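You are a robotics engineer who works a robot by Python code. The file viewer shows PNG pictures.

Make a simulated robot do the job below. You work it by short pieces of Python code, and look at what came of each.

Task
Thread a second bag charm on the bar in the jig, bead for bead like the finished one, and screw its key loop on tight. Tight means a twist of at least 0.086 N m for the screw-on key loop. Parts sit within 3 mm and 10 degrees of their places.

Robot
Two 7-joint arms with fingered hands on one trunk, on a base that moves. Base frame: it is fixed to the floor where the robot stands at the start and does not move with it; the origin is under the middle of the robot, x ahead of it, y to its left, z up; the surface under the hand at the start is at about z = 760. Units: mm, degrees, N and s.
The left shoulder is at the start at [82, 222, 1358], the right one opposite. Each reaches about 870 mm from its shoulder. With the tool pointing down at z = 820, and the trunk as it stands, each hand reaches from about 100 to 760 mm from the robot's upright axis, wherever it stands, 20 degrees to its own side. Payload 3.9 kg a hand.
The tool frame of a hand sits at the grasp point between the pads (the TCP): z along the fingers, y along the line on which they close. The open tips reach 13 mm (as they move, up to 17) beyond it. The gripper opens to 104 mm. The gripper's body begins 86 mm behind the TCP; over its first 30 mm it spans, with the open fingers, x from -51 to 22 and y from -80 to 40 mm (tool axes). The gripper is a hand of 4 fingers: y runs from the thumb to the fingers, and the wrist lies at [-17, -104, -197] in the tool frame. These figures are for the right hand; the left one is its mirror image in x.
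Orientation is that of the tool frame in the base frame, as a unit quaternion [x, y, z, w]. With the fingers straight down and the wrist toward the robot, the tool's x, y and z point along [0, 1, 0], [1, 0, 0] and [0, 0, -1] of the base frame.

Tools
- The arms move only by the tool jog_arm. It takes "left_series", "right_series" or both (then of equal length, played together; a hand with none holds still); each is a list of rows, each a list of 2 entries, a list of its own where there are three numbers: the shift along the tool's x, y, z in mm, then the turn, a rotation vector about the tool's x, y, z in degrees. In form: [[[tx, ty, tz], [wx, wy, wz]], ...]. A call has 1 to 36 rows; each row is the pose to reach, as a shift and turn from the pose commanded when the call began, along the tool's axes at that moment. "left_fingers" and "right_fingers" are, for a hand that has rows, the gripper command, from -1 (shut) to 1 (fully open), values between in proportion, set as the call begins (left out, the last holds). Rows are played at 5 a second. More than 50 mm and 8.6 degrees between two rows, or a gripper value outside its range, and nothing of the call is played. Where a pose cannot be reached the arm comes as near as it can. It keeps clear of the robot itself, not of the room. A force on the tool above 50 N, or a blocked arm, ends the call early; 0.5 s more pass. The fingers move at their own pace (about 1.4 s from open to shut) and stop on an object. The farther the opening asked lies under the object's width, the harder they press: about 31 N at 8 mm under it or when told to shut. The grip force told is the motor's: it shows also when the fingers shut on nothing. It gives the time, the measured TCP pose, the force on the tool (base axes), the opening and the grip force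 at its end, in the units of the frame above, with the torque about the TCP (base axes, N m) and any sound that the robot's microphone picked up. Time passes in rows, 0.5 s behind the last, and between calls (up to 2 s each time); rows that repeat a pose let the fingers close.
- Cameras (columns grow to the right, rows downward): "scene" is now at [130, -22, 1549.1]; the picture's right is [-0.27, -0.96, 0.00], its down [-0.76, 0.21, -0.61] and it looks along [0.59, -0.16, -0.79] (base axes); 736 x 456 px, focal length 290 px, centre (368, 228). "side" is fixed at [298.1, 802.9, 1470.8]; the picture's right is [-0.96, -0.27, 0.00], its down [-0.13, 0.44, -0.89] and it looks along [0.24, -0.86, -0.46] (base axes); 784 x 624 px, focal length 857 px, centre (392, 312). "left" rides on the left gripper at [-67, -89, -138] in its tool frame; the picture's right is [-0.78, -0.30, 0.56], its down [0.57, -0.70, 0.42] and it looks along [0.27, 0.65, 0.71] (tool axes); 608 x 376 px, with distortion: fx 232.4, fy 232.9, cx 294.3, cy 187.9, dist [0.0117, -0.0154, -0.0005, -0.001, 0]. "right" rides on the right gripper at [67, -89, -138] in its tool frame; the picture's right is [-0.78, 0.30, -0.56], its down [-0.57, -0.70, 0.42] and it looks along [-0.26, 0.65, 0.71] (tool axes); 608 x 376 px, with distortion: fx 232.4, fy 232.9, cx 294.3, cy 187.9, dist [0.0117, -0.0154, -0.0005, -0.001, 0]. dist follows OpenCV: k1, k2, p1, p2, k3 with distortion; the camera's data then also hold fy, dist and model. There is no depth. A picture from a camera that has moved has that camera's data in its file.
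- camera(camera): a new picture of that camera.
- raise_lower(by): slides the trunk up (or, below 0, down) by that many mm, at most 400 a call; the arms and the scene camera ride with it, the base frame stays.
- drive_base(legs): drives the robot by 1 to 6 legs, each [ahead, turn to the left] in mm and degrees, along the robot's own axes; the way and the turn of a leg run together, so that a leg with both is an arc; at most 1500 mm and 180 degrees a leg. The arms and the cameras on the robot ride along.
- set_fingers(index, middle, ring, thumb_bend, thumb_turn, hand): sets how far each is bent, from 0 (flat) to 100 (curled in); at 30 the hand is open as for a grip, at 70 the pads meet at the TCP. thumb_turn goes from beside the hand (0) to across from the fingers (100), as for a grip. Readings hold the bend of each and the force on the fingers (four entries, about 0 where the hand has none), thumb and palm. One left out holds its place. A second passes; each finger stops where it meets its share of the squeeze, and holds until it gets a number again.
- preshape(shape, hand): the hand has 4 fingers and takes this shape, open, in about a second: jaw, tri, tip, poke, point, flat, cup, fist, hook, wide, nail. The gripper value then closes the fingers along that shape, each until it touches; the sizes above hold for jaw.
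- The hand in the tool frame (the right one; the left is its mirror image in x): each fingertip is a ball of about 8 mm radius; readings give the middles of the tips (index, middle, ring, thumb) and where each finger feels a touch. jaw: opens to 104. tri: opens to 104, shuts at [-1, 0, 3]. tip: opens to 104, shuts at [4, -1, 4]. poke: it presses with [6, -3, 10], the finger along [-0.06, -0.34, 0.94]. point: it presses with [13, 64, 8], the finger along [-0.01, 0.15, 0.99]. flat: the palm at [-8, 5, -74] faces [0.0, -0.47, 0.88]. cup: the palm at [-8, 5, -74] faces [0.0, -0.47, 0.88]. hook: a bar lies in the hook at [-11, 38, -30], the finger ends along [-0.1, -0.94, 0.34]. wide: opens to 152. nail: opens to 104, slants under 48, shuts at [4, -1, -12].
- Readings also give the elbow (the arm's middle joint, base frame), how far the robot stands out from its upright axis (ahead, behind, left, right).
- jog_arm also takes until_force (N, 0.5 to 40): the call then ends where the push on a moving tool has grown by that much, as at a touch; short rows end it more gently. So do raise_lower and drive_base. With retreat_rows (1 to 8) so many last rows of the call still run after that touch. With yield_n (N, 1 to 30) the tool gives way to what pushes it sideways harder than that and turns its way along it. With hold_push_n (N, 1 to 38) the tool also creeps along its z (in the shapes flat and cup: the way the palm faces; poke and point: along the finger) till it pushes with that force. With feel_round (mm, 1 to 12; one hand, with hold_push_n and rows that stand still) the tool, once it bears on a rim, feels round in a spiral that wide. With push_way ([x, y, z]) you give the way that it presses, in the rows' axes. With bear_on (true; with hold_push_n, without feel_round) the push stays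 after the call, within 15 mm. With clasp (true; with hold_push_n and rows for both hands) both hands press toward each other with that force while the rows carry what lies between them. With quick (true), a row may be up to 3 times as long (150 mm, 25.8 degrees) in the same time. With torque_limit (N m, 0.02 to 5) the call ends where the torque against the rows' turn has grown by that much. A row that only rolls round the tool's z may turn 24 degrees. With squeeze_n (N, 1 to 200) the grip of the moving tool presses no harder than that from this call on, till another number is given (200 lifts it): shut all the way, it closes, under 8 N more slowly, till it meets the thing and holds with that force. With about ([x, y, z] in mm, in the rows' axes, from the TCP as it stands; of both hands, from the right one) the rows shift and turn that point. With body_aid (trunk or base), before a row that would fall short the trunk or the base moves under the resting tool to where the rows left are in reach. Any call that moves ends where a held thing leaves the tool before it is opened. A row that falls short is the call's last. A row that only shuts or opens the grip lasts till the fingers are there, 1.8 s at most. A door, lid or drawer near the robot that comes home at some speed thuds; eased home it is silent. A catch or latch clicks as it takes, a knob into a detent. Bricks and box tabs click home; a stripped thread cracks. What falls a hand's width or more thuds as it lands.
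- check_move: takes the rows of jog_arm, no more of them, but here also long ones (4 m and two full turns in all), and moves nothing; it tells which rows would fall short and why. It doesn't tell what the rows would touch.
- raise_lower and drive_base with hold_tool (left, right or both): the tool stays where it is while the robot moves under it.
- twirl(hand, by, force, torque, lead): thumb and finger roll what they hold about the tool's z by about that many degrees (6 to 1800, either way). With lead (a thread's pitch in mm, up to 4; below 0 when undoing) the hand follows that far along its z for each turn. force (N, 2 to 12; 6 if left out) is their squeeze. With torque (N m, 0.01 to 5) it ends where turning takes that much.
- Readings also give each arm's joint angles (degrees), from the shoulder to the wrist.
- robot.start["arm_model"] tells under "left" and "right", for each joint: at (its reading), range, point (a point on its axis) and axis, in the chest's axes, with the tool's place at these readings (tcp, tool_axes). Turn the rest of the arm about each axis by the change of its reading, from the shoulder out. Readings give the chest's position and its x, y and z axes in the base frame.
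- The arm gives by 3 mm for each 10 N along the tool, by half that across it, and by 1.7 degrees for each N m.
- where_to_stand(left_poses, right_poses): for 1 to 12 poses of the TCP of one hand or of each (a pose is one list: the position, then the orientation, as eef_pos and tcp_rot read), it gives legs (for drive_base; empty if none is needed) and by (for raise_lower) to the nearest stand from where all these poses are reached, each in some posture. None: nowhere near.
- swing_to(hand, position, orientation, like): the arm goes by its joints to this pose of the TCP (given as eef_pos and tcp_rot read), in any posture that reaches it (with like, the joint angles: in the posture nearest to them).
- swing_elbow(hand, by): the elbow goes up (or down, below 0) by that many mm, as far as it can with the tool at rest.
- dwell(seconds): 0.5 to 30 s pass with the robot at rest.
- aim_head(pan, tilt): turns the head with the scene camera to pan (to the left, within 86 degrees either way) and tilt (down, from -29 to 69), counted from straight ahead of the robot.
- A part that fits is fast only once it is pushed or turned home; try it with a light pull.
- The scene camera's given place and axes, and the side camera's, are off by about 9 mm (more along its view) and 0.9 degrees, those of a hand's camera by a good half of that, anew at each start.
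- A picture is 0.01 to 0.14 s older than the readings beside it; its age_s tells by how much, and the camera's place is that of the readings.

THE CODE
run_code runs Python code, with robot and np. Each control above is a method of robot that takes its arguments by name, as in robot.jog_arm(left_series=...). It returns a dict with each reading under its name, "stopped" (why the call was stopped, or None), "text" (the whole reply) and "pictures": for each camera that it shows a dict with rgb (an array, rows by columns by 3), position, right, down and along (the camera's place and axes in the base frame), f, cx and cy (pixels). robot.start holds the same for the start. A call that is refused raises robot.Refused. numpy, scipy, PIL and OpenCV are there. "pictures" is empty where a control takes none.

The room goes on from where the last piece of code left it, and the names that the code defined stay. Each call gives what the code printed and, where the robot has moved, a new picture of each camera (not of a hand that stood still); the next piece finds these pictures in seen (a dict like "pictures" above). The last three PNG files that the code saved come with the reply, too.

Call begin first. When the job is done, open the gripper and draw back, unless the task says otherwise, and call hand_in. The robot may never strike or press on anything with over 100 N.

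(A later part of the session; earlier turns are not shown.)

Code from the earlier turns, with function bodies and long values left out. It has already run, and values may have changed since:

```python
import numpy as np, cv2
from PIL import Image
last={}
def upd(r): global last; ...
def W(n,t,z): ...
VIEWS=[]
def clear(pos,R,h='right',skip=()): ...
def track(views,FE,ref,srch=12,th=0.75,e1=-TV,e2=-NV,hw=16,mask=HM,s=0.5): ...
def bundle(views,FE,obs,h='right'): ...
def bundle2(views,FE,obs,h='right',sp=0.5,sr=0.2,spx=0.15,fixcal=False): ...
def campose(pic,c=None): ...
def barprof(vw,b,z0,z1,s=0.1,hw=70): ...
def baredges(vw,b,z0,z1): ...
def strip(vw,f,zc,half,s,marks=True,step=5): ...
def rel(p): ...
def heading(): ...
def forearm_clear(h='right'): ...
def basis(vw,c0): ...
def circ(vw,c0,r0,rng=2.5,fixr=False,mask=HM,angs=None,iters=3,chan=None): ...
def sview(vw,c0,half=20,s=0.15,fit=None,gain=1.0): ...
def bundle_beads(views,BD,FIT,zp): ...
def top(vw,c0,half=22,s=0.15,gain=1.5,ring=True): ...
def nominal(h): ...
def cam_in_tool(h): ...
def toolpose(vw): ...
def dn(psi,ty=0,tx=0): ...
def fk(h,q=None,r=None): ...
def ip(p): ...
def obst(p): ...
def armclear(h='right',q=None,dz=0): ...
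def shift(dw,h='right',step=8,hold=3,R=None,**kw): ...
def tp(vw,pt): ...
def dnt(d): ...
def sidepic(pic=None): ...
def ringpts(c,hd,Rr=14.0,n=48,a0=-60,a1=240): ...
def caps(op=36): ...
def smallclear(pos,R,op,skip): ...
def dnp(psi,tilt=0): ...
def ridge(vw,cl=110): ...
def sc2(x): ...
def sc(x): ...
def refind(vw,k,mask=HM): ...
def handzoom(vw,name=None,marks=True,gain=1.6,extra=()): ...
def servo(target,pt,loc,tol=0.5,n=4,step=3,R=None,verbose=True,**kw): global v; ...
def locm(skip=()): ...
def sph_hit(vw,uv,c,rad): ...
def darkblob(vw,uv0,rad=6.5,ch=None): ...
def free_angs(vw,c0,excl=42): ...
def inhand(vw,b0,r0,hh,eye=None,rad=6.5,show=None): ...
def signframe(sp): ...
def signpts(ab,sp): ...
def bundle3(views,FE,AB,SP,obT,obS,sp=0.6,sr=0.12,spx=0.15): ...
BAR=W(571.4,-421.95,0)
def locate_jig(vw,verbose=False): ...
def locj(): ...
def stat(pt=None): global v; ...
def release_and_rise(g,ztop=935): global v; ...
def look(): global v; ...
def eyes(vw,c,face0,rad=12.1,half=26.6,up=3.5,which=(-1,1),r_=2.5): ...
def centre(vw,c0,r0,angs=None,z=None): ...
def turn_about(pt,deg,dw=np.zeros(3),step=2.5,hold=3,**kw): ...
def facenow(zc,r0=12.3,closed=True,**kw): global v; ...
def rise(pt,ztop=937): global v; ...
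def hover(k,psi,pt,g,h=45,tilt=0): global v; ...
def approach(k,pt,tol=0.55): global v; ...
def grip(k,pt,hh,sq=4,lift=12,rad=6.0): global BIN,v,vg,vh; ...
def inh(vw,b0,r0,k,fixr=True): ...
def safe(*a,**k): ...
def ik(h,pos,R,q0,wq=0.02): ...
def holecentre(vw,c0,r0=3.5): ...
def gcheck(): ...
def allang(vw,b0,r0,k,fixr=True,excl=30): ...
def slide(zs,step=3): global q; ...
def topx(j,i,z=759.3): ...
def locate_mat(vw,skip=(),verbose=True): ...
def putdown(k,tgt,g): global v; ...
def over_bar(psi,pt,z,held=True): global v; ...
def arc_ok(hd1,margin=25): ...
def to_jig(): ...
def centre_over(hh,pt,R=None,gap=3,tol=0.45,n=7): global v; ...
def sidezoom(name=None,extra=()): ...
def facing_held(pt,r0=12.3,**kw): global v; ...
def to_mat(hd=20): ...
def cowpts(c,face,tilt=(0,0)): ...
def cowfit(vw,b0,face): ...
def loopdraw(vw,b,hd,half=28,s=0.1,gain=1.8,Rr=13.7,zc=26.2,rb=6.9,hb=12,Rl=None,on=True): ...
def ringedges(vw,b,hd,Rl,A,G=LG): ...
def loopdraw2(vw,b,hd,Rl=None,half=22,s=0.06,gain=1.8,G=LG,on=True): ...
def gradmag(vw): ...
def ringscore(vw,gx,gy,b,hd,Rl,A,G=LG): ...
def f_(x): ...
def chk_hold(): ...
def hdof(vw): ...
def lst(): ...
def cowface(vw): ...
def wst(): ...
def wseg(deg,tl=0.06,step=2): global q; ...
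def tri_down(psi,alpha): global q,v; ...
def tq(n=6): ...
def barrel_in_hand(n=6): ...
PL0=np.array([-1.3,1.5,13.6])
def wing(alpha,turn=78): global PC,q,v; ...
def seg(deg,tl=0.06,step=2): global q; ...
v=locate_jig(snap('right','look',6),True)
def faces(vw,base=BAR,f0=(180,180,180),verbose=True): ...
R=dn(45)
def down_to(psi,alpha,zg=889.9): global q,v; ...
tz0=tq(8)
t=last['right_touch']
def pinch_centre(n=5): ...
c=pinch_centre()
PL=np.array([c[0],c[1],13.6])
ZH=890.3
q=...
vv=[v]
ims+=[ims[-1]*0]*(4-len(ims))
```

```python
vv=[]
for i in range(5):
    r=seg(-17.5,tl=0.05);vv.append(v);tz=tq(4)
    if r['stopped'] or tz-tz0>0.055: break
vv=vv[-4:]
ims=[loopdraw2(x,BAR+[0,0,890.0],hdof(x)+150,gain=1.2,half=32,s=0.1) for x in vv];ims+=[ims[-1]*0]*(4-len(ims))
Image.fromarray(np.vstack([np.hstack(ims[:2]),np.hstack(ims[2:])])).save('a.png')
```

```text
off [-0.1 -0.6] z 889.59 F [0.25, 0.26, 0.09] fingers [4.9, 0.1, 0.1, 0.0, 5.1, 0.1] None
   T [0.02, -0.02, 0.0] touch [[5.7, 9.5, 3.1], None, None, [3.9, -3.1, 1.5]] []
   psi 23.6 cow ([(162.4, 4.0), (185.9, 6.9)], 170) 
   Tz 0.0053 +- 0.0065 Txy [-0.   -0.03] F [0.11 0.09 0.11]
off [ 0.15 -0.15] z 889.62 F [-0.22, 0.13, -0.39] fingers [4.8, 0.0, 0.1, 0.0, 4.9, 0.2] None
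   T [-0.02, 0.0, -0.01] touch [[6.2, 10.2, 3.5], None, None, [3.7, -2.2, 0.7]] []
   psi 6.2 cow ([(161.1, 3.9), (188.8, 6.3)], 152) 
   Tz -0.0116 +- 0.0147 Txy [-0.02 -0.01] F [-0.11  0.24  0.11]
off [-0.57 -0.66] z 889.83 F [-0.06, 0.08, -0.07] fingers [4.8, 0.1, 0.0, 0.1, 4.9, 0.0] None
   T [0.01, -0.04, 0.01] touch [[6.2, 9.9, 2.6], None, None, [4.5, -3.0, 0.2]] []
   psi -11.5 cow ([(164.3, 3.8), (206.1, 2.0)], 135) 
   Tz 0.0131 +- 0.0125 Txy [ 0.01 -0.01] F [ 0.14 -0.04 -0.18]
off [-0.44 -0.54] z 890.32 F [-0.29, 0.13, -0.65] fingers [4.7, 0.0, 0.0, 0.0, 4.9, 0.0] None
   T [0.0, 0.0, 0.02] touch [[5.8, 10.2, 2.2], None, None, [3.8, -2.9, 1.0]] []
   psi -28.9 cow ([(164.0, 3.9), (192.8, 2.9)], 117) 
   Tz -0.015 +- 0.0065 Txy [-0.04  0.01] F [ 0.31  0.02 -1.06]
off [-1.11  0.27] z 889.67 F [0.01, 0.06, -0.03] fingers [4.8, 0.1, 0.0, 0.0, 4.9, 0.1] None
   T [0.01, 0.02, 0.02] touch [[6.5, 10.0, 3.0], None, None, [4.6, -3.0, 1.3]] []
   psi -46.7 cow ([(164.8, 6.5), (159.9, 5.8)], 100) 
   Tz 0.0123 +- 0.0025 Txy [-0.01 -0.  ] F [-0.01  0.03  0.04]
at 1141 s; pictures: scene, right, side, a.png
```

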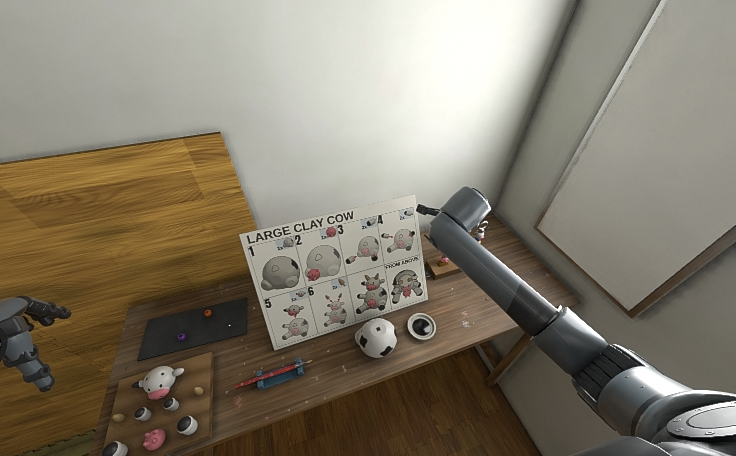

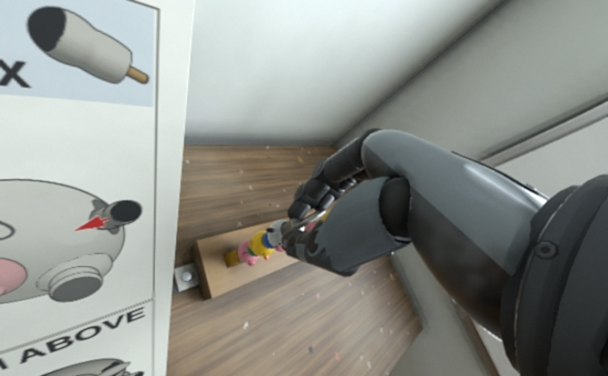

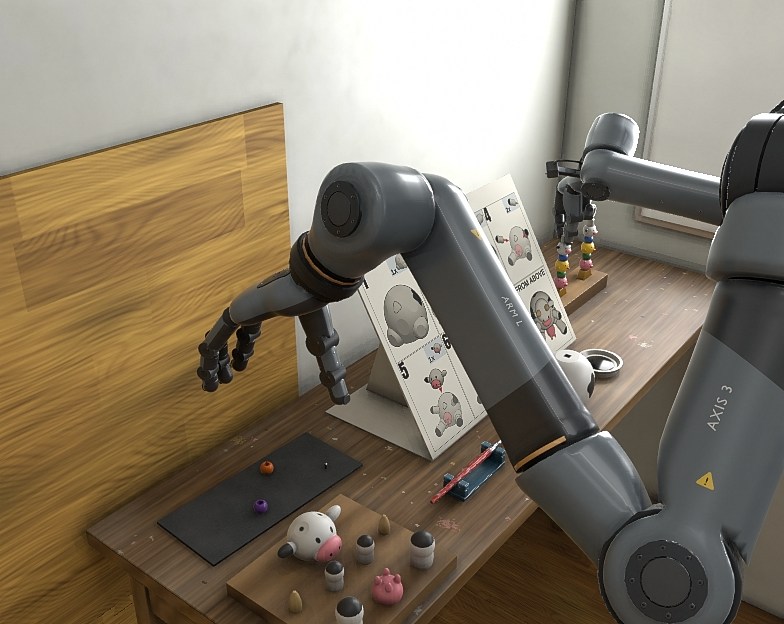

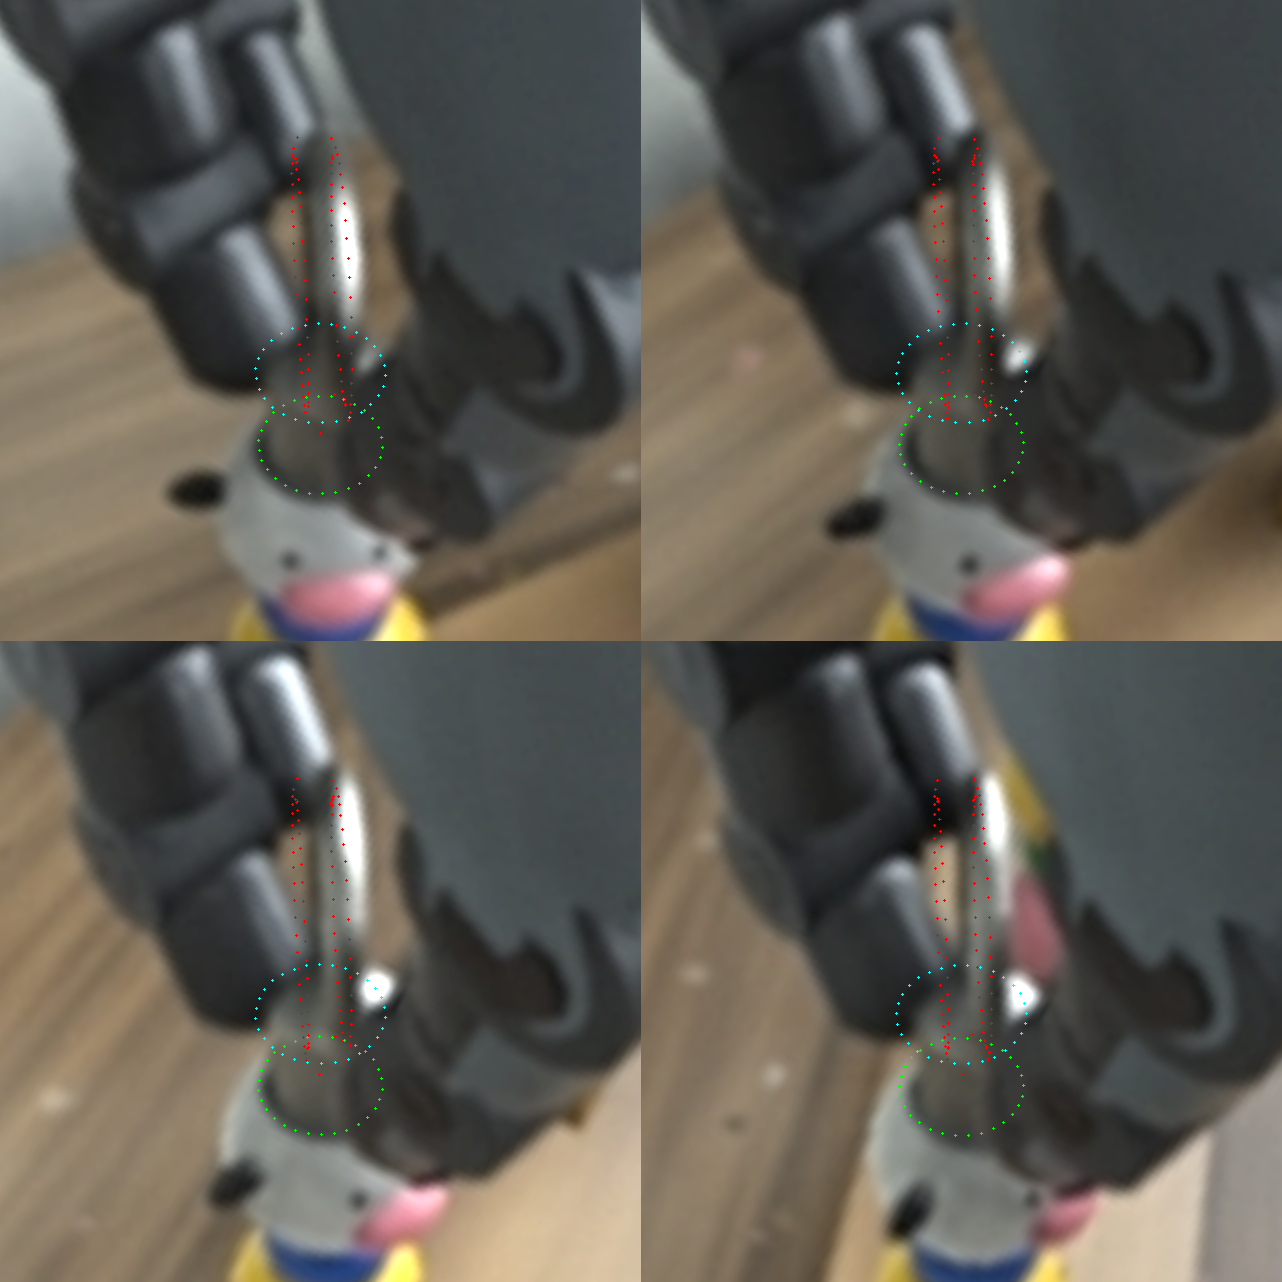

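```python
vv=[v]
for i in range(5):
    r=shift(np.array([0,0,1.0]),step=0.5,until_force=3);q=lst();vv.append(v)
    if r['stopped'] or last['right_mean force'][2]<-3: break
ims=[sview(x,BAR+[0,0,880],42,0.11,None,1.3) for x in (vv[0],vv[-1])]
Image.fromarray(np.hstack(ims)).save('a.png');sidezoom('b.png')
```

```text
off [-0.22 -1.27] z 890.55 F [-0.06, 0.13, 0.13] fingers [4.4, 0.0, 0.0, 0.0, 4.7, 0.0] None
   T [-0.02, -0.02, 0.0] touch [[5.5, 9.9, 2.9], None, None, [4.1, -2.5, 1.0]] []
off [-0.3 -0.2] z 892.42 F [-0.03, 0.25, -1.37] fingers [4.5, 0.0, 0.0, 0.0, 4.7, 0.0] None
   T [-0.01, -0.02, -0.02] touch [[6.4, 10.1, 3.0], None, None, [4.1, -3.1, 1.5]] []
off [-0.01 -0.35] z 892.87 F [0.08, 0.07, -1.2] fingers [4.6, 0.0, 0.0, 0.0, 4.6, 0.0] None
   T [0.02, -0.01, -0.02] touch [[5.8, 10.0, 2.3], None, None, [4.1, -2.7, 1.1]] []
off [-0.15 -1.36] z 893.26 F [-0.01, 0.06, -0.99] fingers [4.6, 0.0, 0.0, 0.0, 4.8, 0.0] None
   T [-0.01, 0.02, 0.0] touch [[5.8, 10.1, 3.2], None, None, [4.3, -2.3, 1.5]] []
off [-0.63  0.04] z 894.43 F [0.03, 0.0, -1.23] fingers [4.7, 0.1, 0.0, 0.0, 4.8, 0.1] None
   T [-0.02, 0.01, -0.02] touch [[6.0, 10.3, 2.7], None, None, [3.8, -3.0, 0.6]] []
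at 1148 s; pictures: scene, right, side, a.png, b.png
```

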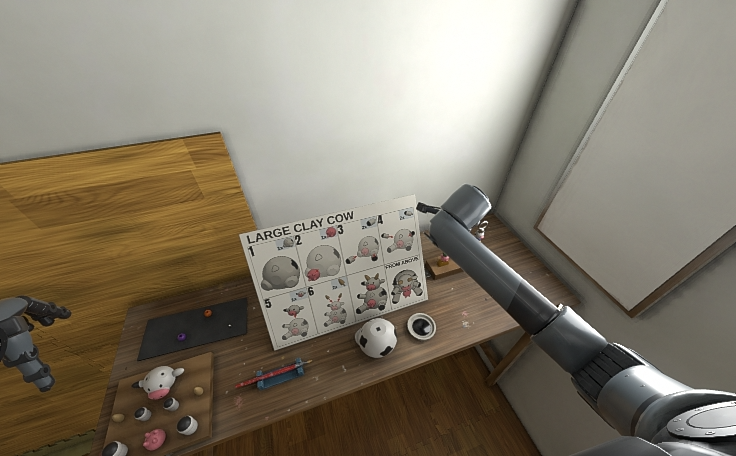

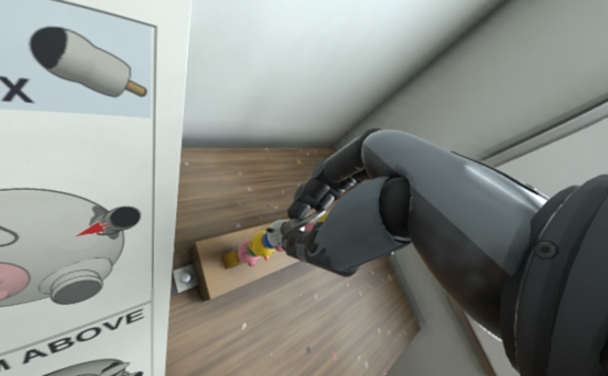

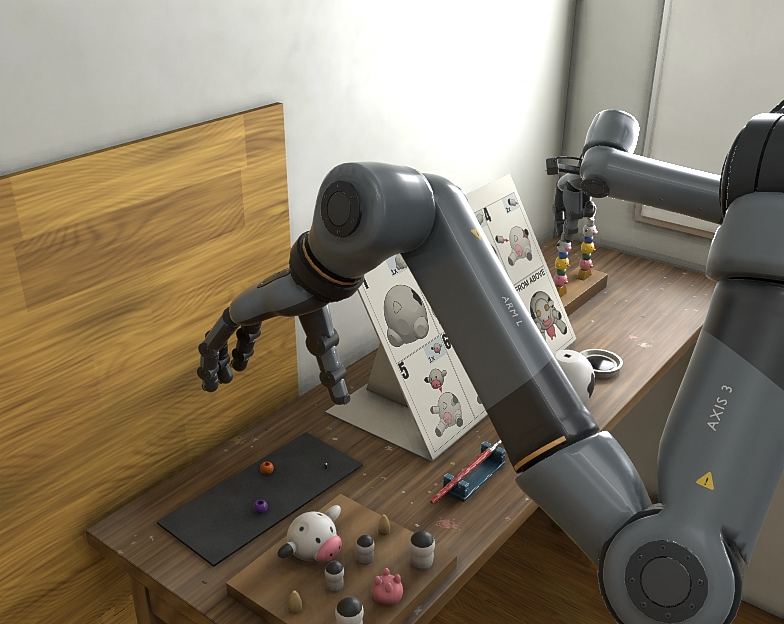

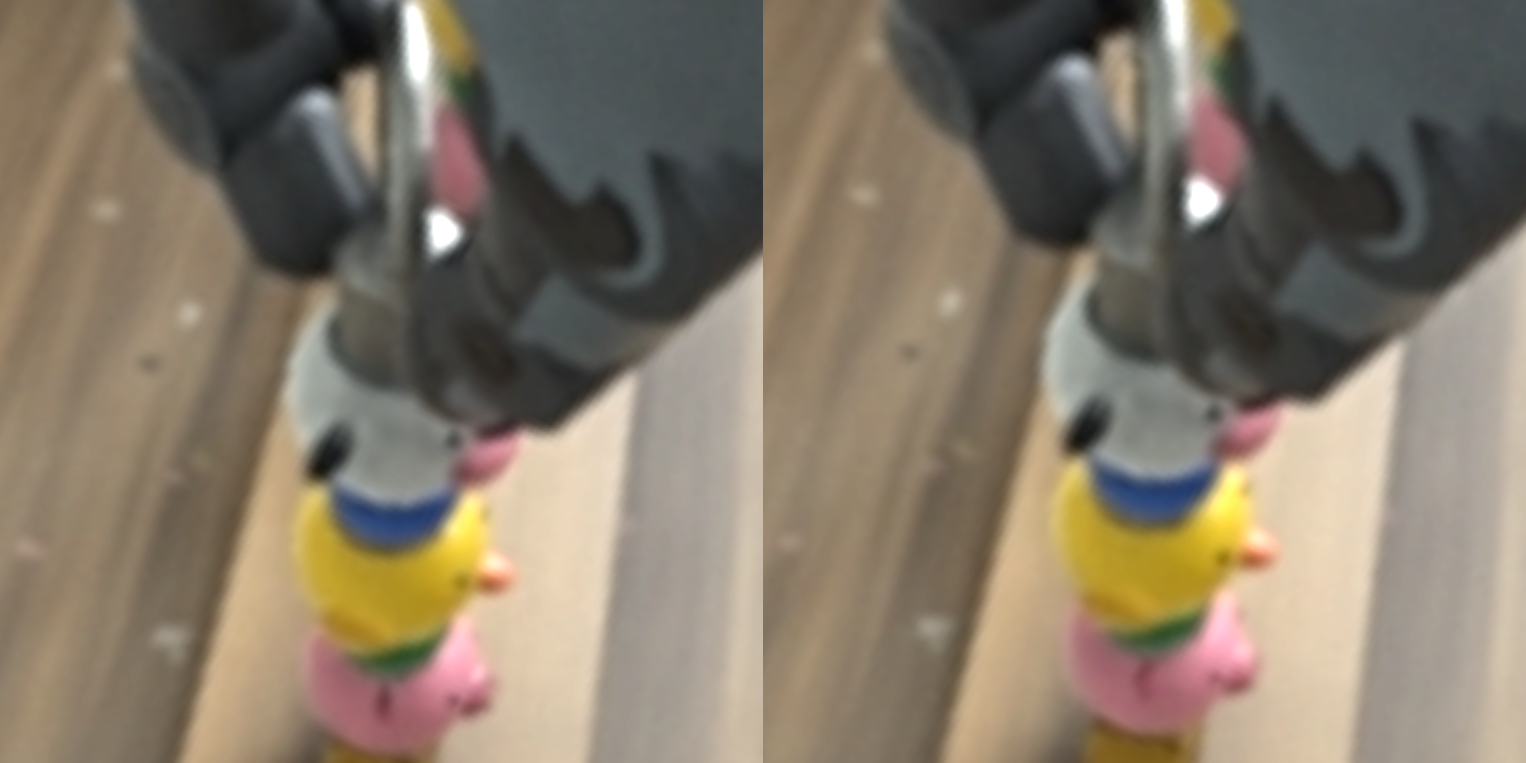

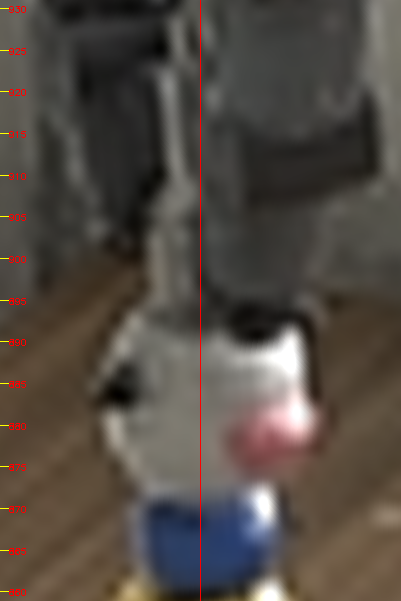

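```python
e=BAR+[0,0,890.2]-q
r=shift(e,step=0.6,until_force=2.5);q=lst()
if last['right_mean force'][2]<-0.4 and not r['stopped']:
    r=shift(np.array([0,0,-0.7]),step=0.4,until_force=2);q=lst()
r=upd(robot.set_fingers(hand='right',index=58,thumb_bend=58));upd(robot.dwell(seconds=3));print(last['right_fingertips'],last['right_bend'],last['right_finger forces'])
v=locj();va=v
Image.fromarray(loopdraw2(v,BAR+[0,0,890.0],hdof(v)+147,gain=1.2,half=32,s=0.08)).save('a.png');sidezoom('b.png')
```

```text
off [ 0.41 -0.74] z 892.0 F [-0.25, 0.25, -1.03] fingers [4.5, 0.0, 0.0, 0.0, 4.7, 0.0] None
   T [-0.02, -0.02, 0.01] touch [[5.8, 9.8, 3.8], None, None, [4.6, -2.8, 1.4]] []
off [0.1  0.35] z 890.22 F [-0.08, 0.33, -0.78] fingers [4.6, 0.1, 0.1, 0.0, 4.7, 0.0] None
   T [-0.01, -0.01, 0.04] touch [[5.5, 9.8, 3.5], None, None, [3.8, -3.3, 1.0]] []
[[8.9, 23.7, 3.3], [-11.2, 39.3, 5.4], [-29.3, -6.8, -53.0], [0.1, -25.2, 3.0]] [58.0, 45.0, 95.0, 58.0, 100.0] [0.1, 0.1, 0.0, 0.0, 0.0, 0.0]
at 1155 s; pictures: scene, right, side, a.png, b.png
```

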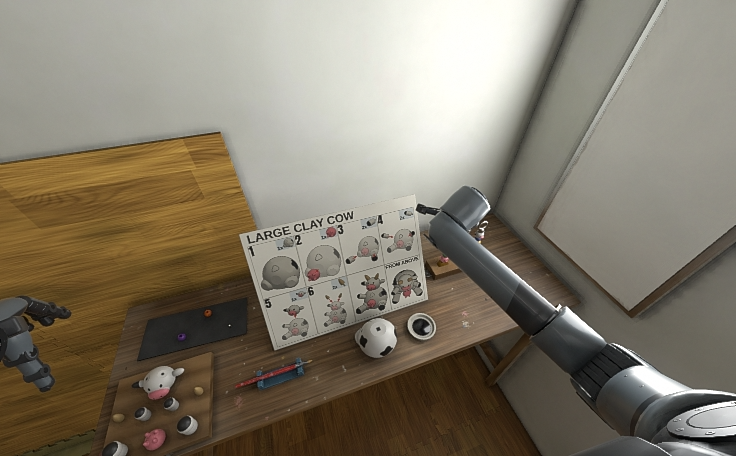

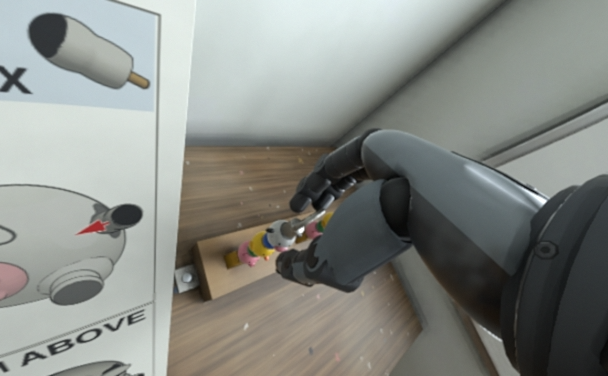

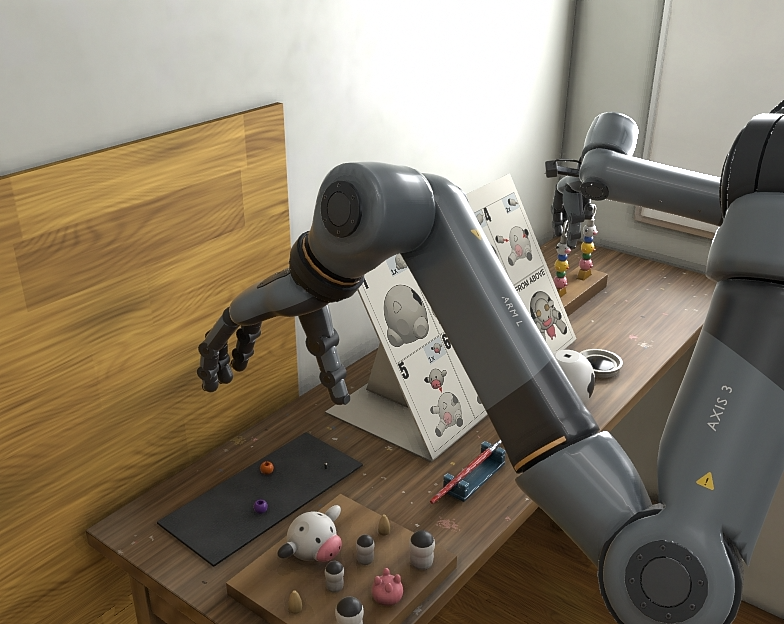

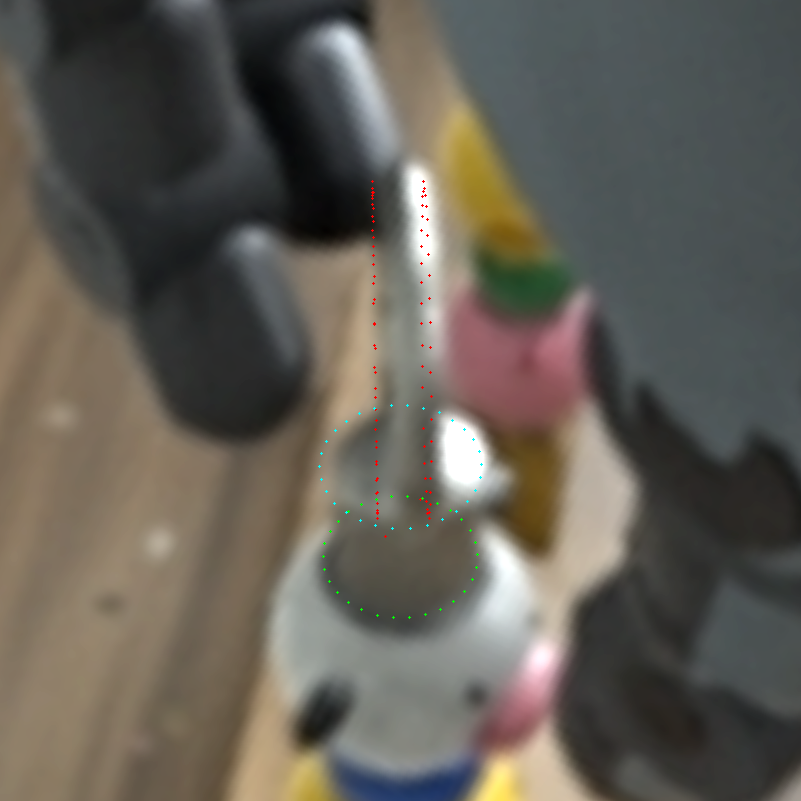

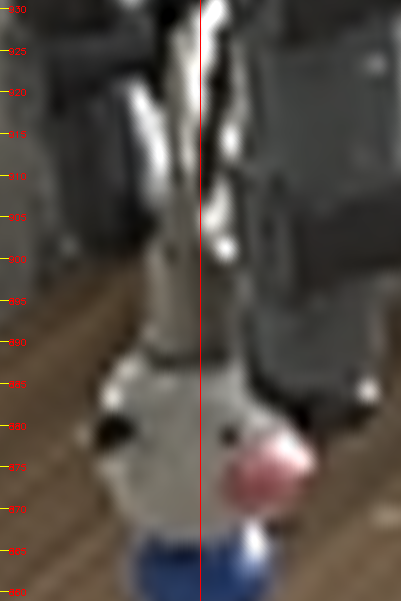

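```python
cand=[x for x in VIEWS[-140:] if x.get('hand')=='right' and 'c' in x and abs(hdof(x)+47)<4 and x['tips'][0][1]>20 and abs(tp(x,PL0)[2]-890)<4]
print([(x['i'],round(hdof(x)),round(tp(x,PL0)[2],1)) for x in cand])
ims=[]
for x in cand:
    im=np.clip(strip(x,BAR,893,(200,400),0.08)*1.3,0,255).astype(np.uint8);ims.append(im)
Image.fromarray(np.hstack(ims[:4])).save('a.png')
```

```text
[(247, -46, np.float64(890.6)), (277, -48, np.float64(888.3)), (310, -48, np.float64(890.6)), (335, -47, np.float64(890.1))]
at 1155 s; pictures: a.png
```

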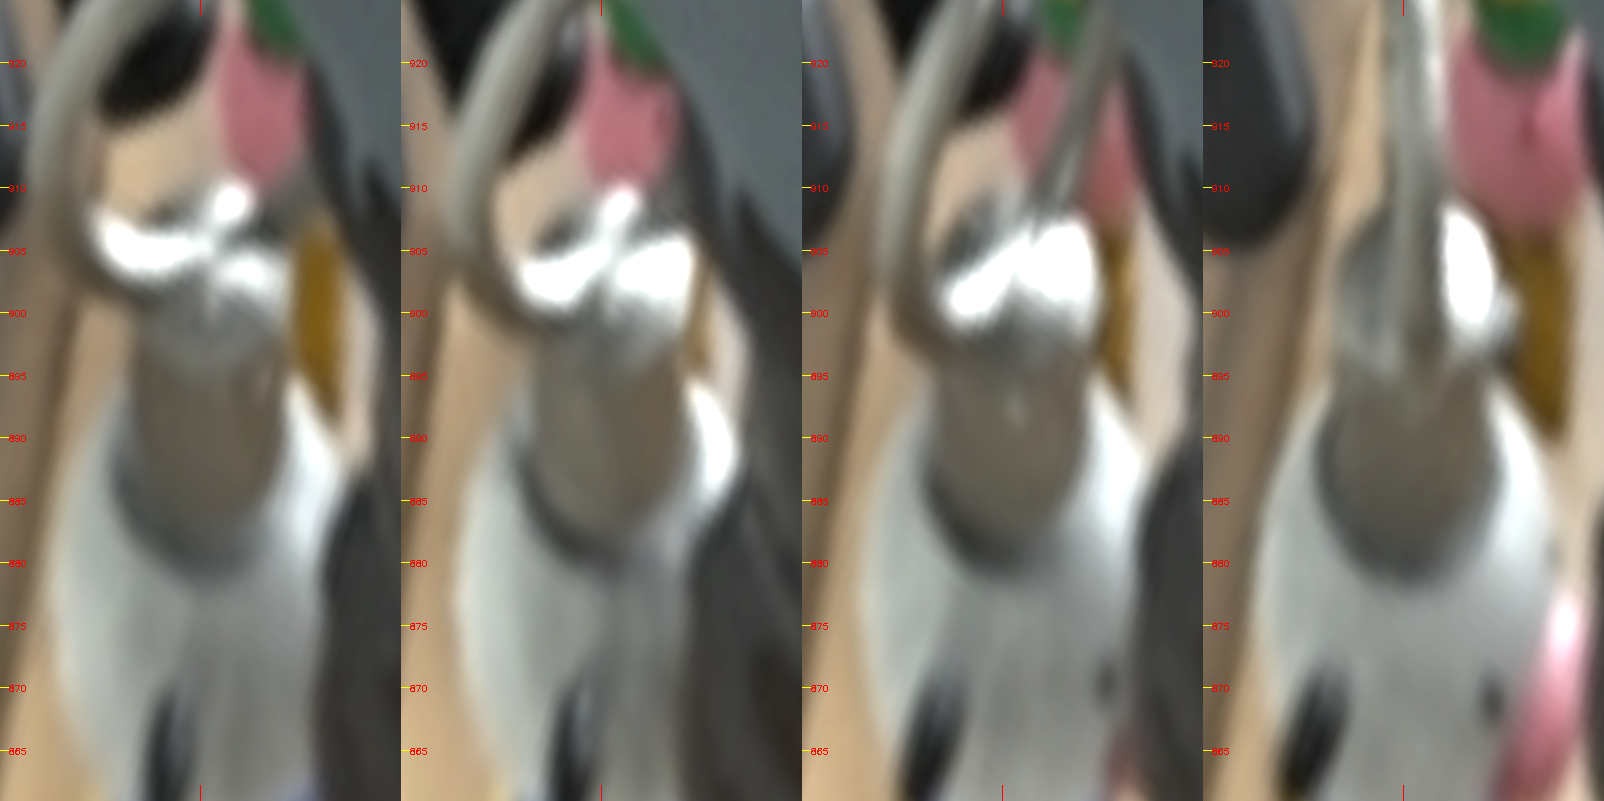

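```python
def pinch_stroke(psi,alpha,end=-46,zg=889.6,segdeg=19):
    global PL,q,ZH,tz0,vv
    PL=np.array([5.2,3.3,13.6])
    rise(PL,945)
    p0=hdof(v)
    if psi-p0>70:
        R=dn((psi+p0)/2);safe(BAR+[0,0,946]-R.apply(PL),R,step=8,astep=4,hold=0,margin=8)
    down_to(psi,alpha,zg)
    tz0=tq(6)
    upd(robot.set_fingers(hand='right',index=76,thumb_bend=76));upd(robot.dwell(seconds=3));q=lst()
    c=pinch_centre(4);print('centre',c)
    PL=np.array([c[0],c[1],13.6]);q=tp(v,PL);ZH=q[2]
    e=BAR+[0,0,ZH]-q
    if np.linalg.norm(e[:2])>1.2: shift(e*0.85,step=1);q=lst()
    vv=[v];n=int(np.ceil((psi-end)/segdeg))
    for i in range(n):
        r=seg(-(psi-end)/n,tl=0.05);vv.append(v);tz=tq(3)
        if r['stopped'] or tz-tz0>0.055: break
    vs=[vv[0]]+vv[1:][-3:]
    ims=[loopdraw2(x,BAR+[0,0,890.0],hdof(x)+alpha-psi,gain=1.2,half=32,s=0.1) for x in vs];ims+=[ims[-1]*0]*(4-len(ims))
    Image.fromarray(np.vstack([np.hstack(ims[:2]),np.hstack(ims[2:])])).save('b.png')
pinch_stroke(42,100)
```

```text
risen [ -0.25  -0.71 946.  ]
{'sign': 29, 'fin': 42, 'bar': -10}
  servo err [ 0.13 -1.29 -0.92]
{'rwall': 113, 'fin': 118, 'sign': 172, 'bar': 185} [23.2, 53.2, -10.6, 85.8, 78.2, -71.6, -39.0]
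  err [-0.79 -1.41  0.05] [0.1, 0.0, 0.0, 0.1, 0.0, 0.0]
  err [-1.37 -0.15  1.09] [0.1, 0.0, 0.0, 0.0, 0.0, 0.0]
  err [-0.03  0.48 -0.02] [0.1, 0.1, 0.0, 0.0, 0.0, 0.1]
   Tz -0.0087 +- 0.0111 Txy [ 0.01 -0.01] F [-0.03  0.12 -0.03]
off [-0.11  0.44] z 890.02 F [-0.2, -0.12, 1.01] fingers [4.8, 0.0, 0.0, 0.1, 5.1, 0.0] None
   T [0.01, -0.01, 0.02] touch [[6.7, 12.7, 3.3], None, None, [3.2, 0.6, 2.2]] []
centre [4.49 6.34 2.62]
off [1.06 0.38] z 890.05 F [-0.2, -0.17, 0.23] fingers [4.8, 0.0, 0.1, 0.0, 4.8, 0.0] None
   T [-0.01, 0.03, -0.04] touch [[5.8, 13.0, 3.6], None, None, [3.0, 0.1, 2.3]] []
off [-0.63  0.24] z 889.91 F [0.09, -0.47, 0.46] fingers [4.9, 0.0, 0.1, 0.0, 4.7, 0.1] None
   T [-0.01, -0.03, 0.0] touch [[7.0, 12.9, 2.9], None, None, [3.9, 0.7, 2.7]] []
   psi 24.3 cow ([(158.5, 1.6), (175.5, 7.6)], 170) 
   Tz 0.0095 +- 0.0219 Txy [ 0.01 -0.01] F [ 0.22 -0.29  0.3 ]
off [ 0.76 -1.14] z 889.82 F [-0.01, 0.19, 0.1] fingers [4.9, 0.0, 0.1, 0.0, 4.7, 0.0] None
   T [0.0, -0.04, 0.04] touch [[7.4, 12.3, 3.0], None, None, [4.4, 0.9, 2.2]] []
   psi 6.9 cow ([(162.5, 4.2), (199.6, -1.9)], 153) 
   Tz 0.0306 +- 0.012 Txy [-0.   -0.03] F [0.21 0.45 0.65]
off [-0.79 -0.76] z 889.63 F [0.02, -0.17, 0.3] fingers [4.8, 0.1, 0.1, 0.0, 4.7, 0.0] None
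   T [0.0, -0.04, 0.04] touch [[7.2, 12.9, 3.1], None, None, [3.4, 0.3, 2.1]] []
   psi -10.8 cow ([(161.7, 2.9), (207.2, 2.0)], 136) 
   Tz 0.022 +- 0.01 Txy [0.01 0.  ] F [-0.1  -0.26  0.24]
off [0.17 0.61] z 889.5 F [-0.27, 0.0, 0.52] fingers [4.4, 0.0, 0.0, 0.0, 4.3, 0.0] None
   T [0.01, -0.02, 0.03] touch [[7.4, 14.2, 2.8], None, None, [4.5, 1.5, 2.1]] []
   psi -28.1 cow ([(178.4, 5.1), (171.9, 7.0)], 118) 
   Tz 0.0296 +- 0.0 Txy [-0.02 -0.01] F [0.01 0.05 0.45]
off [-0.8  -0.08] z 889.28 F [0.05, -0.11, 0.43] fingers [4.0, 0.0, 0.0, 0.0, 4.0, 0.0] None
   T [0.02, -0.03, 0.01] touch [[6.6, 14.2, 3.3], None, None, [5.3, 1.7, 1.8]] []
   psi -46.0 cow ([(199.0, 4.9), (161.0, 5.4)], 100) 
   Tz 0.002 +- 0.02 Txy [ 0.01 -0.02] F [-0.36 -0.08  0.14]
at 1203 s; pictures: scene, right, side, a.png, b.png
```

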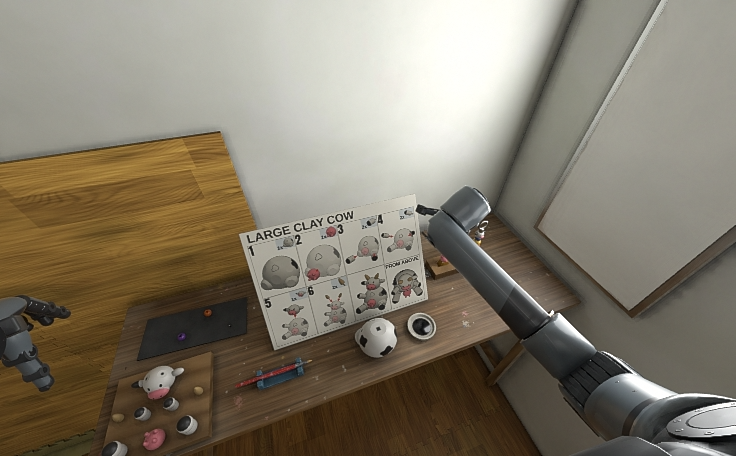

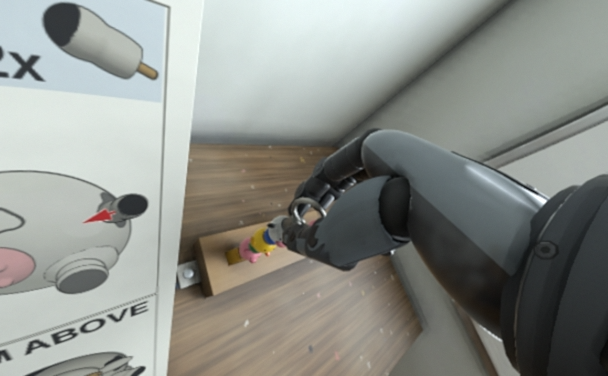

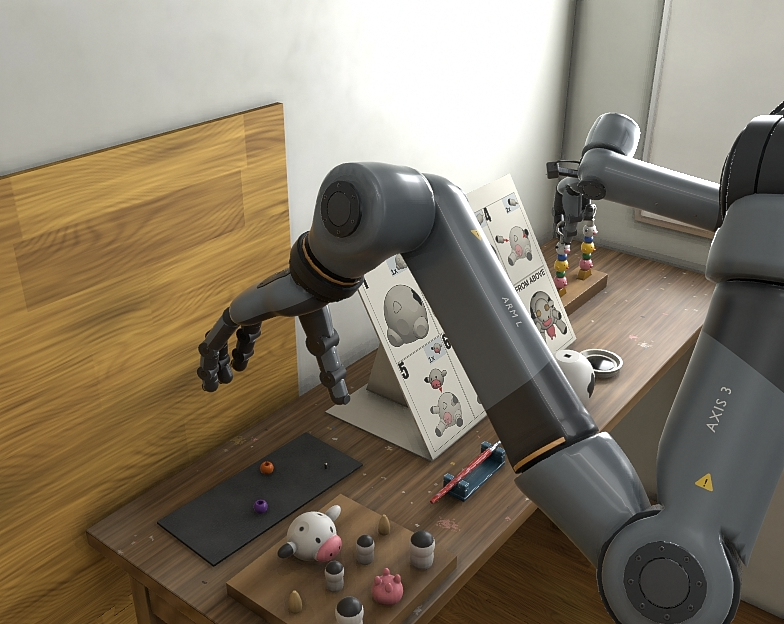

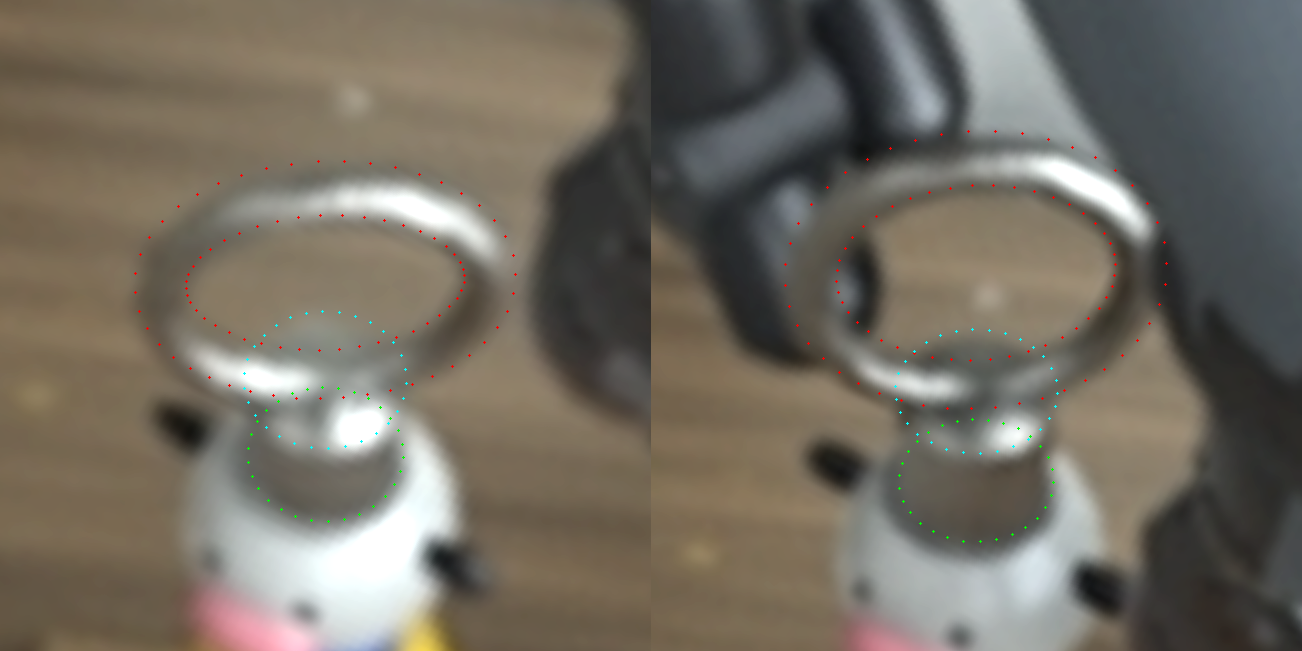

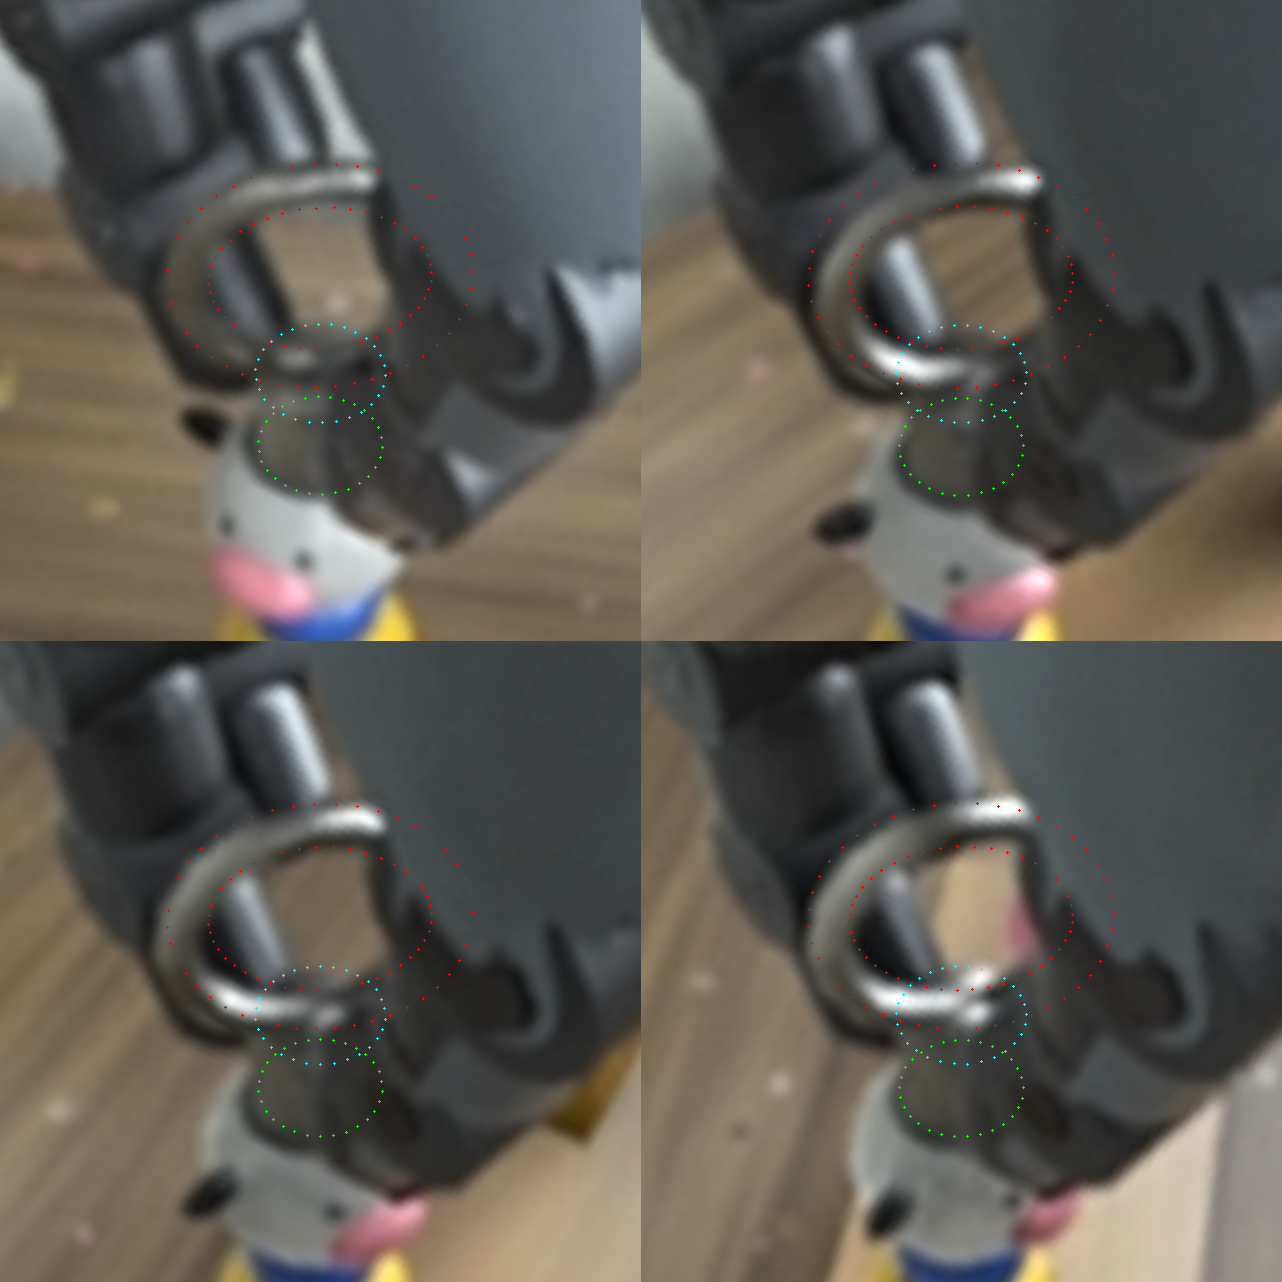

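```python
def let_go():
    global v,va
    upd(robot.set_fingers(hand='right',index=58,thumb_bend=56));upd(robot.dwell(seconds=3.5));print('open',last['right_fingertips'],last['right_finger forces'])
    assert max(last['right_finger forces'])<0.4
    v=va=locj()
let_go()
pinch_stroke(84,20)
```

```text
open [[9.1, 25.8, 4.2], [-11.2, 39.3, 5.4], [-29.3, -6.8, -53.0], [1.3, -26.6, 3.1]] [0.0, 0.0, 0.1, 0.1, 0.1, 0.1]
risen [ -0.67  -0.42 945.45]
!! goto right err [1.94 0.09 2.3 ] 0.51 None
{'sign': 24, 'fin': 24, 'bar': -10}
  servo err [-0.96  0.75 -0.28]
{'rwall': 97, 'fin': 102, 'back': 120, 'sign': 152} [43.4, 46.0, -15.3, 57.3, 86.3, -97.1, -85.4]
  err [-0.39  0.08  2.  ] [0.0, 0.0, 0.1, 0.1, 0.0, 0.1]
  err [ 0.65 -0.18  0.75] [0.1, 0.0, 0.0, 0.0, 0.0, 0.0]
  err [0.06 0.54 0.63] [0.1, 0.0, 0.0, 0.1, 0.1, 0.0]
  err [ 0.19 -0.69 -0.11] [0.0, 0.0, 0.0, 0.1, 0.0, 0.0]
  err [ 0.71  0.15 -0.11] [0.0, 0.0, 0.0, 0.1, 0.1, 0.1]
  err [-0.17  0.35  0.6 ] [0.1, 0.0, 0.0, 0.0, 0.0, 0.1]
  err [ 0.03  0.53 -0.43] [0.1, 0.0, 0.0, 0.1, 0.0, 0.1]
   Tz -0.005 +- 0.0076 Txy [ 0.01 -0.01] F [-0.09  0.15  0.01]
off [-0.07  0.37] z 889.25 F [-0.01, -0.04, 0.23] fingers [4.6, 0.0, 0.0, 0.2, 4.7, 0.0] None
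   T [0.01, 0.02, 0.01] touch [[7.1, 11.3, 2.0], None, None, [4.5, -1.6, 1.8]] []
centre [5.53 4.47 2.25]
off [0.55 0.45] z 889.12 F [-0.03, -0.08, -0.05] fingers [4.7, 0.1, 0.0, 0.0, 4.7, 0.0] None
   T [0.01, 0.0, 0.0] touch [[7.2, 10.6, 1.5], None, None, [4.2, -2.4, 1.3]] []
off [-1.16 -1.  ] z 889.38 F [0.18, 0.21, 0.05] fingers [4.7, 0.0, 0.0, 0.0, 4.6, 0.0] None
   T [0.04, -0.01, 0.0] touch [[7.2, 10.9, 2.7], None, None, [5.6, -1.2, 1.9]] []
   psi 65.6 cow ([(149.7, 0.5), (168.8, -3.3)], 211) 
   Tz 0.021 +- 0.0058 Txy [0.01 0.  ] F [ 0.12  0.15 -0.13]
off [-0.79 -0.95] z 888.8 F [-0.1, 0.08, 0.82] fingers [4.7, 0.0, 0.1, 0.0, 4.6, 0.0] None
   T [0.0, 0.0, 0.0] touch [[7.0, 11.3, 1.8], None, None, [3.6, -1.3, 2.5]] []
   psi 47.2 cow ([(156.6, 1.9), (177.5, -2.1)], 193) 
   Tz 0.0046 +- 0.0067 Txy [-0.01 -0.02] F [ 0.17 -0.05  0.26]
off [-0.21 -0.48] z 888.78 F [-0.02, 0.2, -0.02] fingers [4.6, 0.0, 0.0, 0.0, 4.8, 0.0] None
   T [-0.02, 0.03, 0.01] touch [[6.8, 11.7, 1.8], None, None, [5.1, -2.0, 1.6]] []
   psi 28.7 cow ([(158.9, 2.6), (183.3, 7.3)], 175) 
   Tz -0.0053 +- 0.0033 Txy [0.   0.01] F [-0.29  0.06  0.06]
off [0.1  0.93] z 888.97 F [0.16, -0.05, 0.35] fingers [4.6, 0.0, 0.0, 0.1, 4.7, 0.1] None
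   T [0.03, -0.01, 0.03] touch [[6.6, 10.8, 1.8], None, None, [5.0, -2.3, 1.8]] []
   psi 9.9 cow ([(166.5, 2.6), (177.7, 4.0)], 156) 
   Tz 0.0161 +- 0.0088 Txy [0.01 0.  ] F [-0.2  -0.06  0.19]
off [-0.65 -0.85] z 888.54 F [0.15, 0.02, -0.27] fingers [4.7, 0.0, 0.0, 0.1, 4.6, 0.1] None
   T [0.0, 0.0, 0.04] touch [[6.5, 11.5, 2.2], None, None, [5.0, -1.7, 2.4]] []
   psi -8.5 cow ([(160.0, 3.0), (190.3, 6.0)], 138) 
   Tz 0.0129 +- 0.0067 Txy [-0.01  0.  ] F [0.17 0.13 0.11]
off [ 0.45 -0.47] z 888.69 F [-0.35, -0.01, -0.19] fingers [4.6, 0.0, 0.1, 0.0, 4.7, 0.0] None
   T [0.03, -0.03, 0.01] touch [[7.3, 11.6, 1.6], None, None, [4.8, -2.0, 2.0]] []
   psi -27.2 cow ([(179.5, 6.5), (190.8, 2.1)], 119) 
   Tz -0.0 +- 0.01 Txy [-0.02 -0.  ] F [-0.05 -0.    0.23]
off [-0.32 -0.75] z 889.17 F [0.34, 0.16, -0.02] fingers [4.5, 0.0, 0.0, 0.0, 4.6, 0.0] None
   T [0.0, 0.01, 0.01] touch [[7.2, 11.2, 3.2], None, None, [5.0, -2.2, 2.0]] []
   psi -45.8 cow ([(196.5, -1.9), (174.2, 2.5)], 100) 
   Tz 0.0156 +- 0.0203 Txy [0.   0.01] F [ 0.16  0.12 -0.05]
at 1269 s; pictures: scene, right, side, a.png, b.png
```

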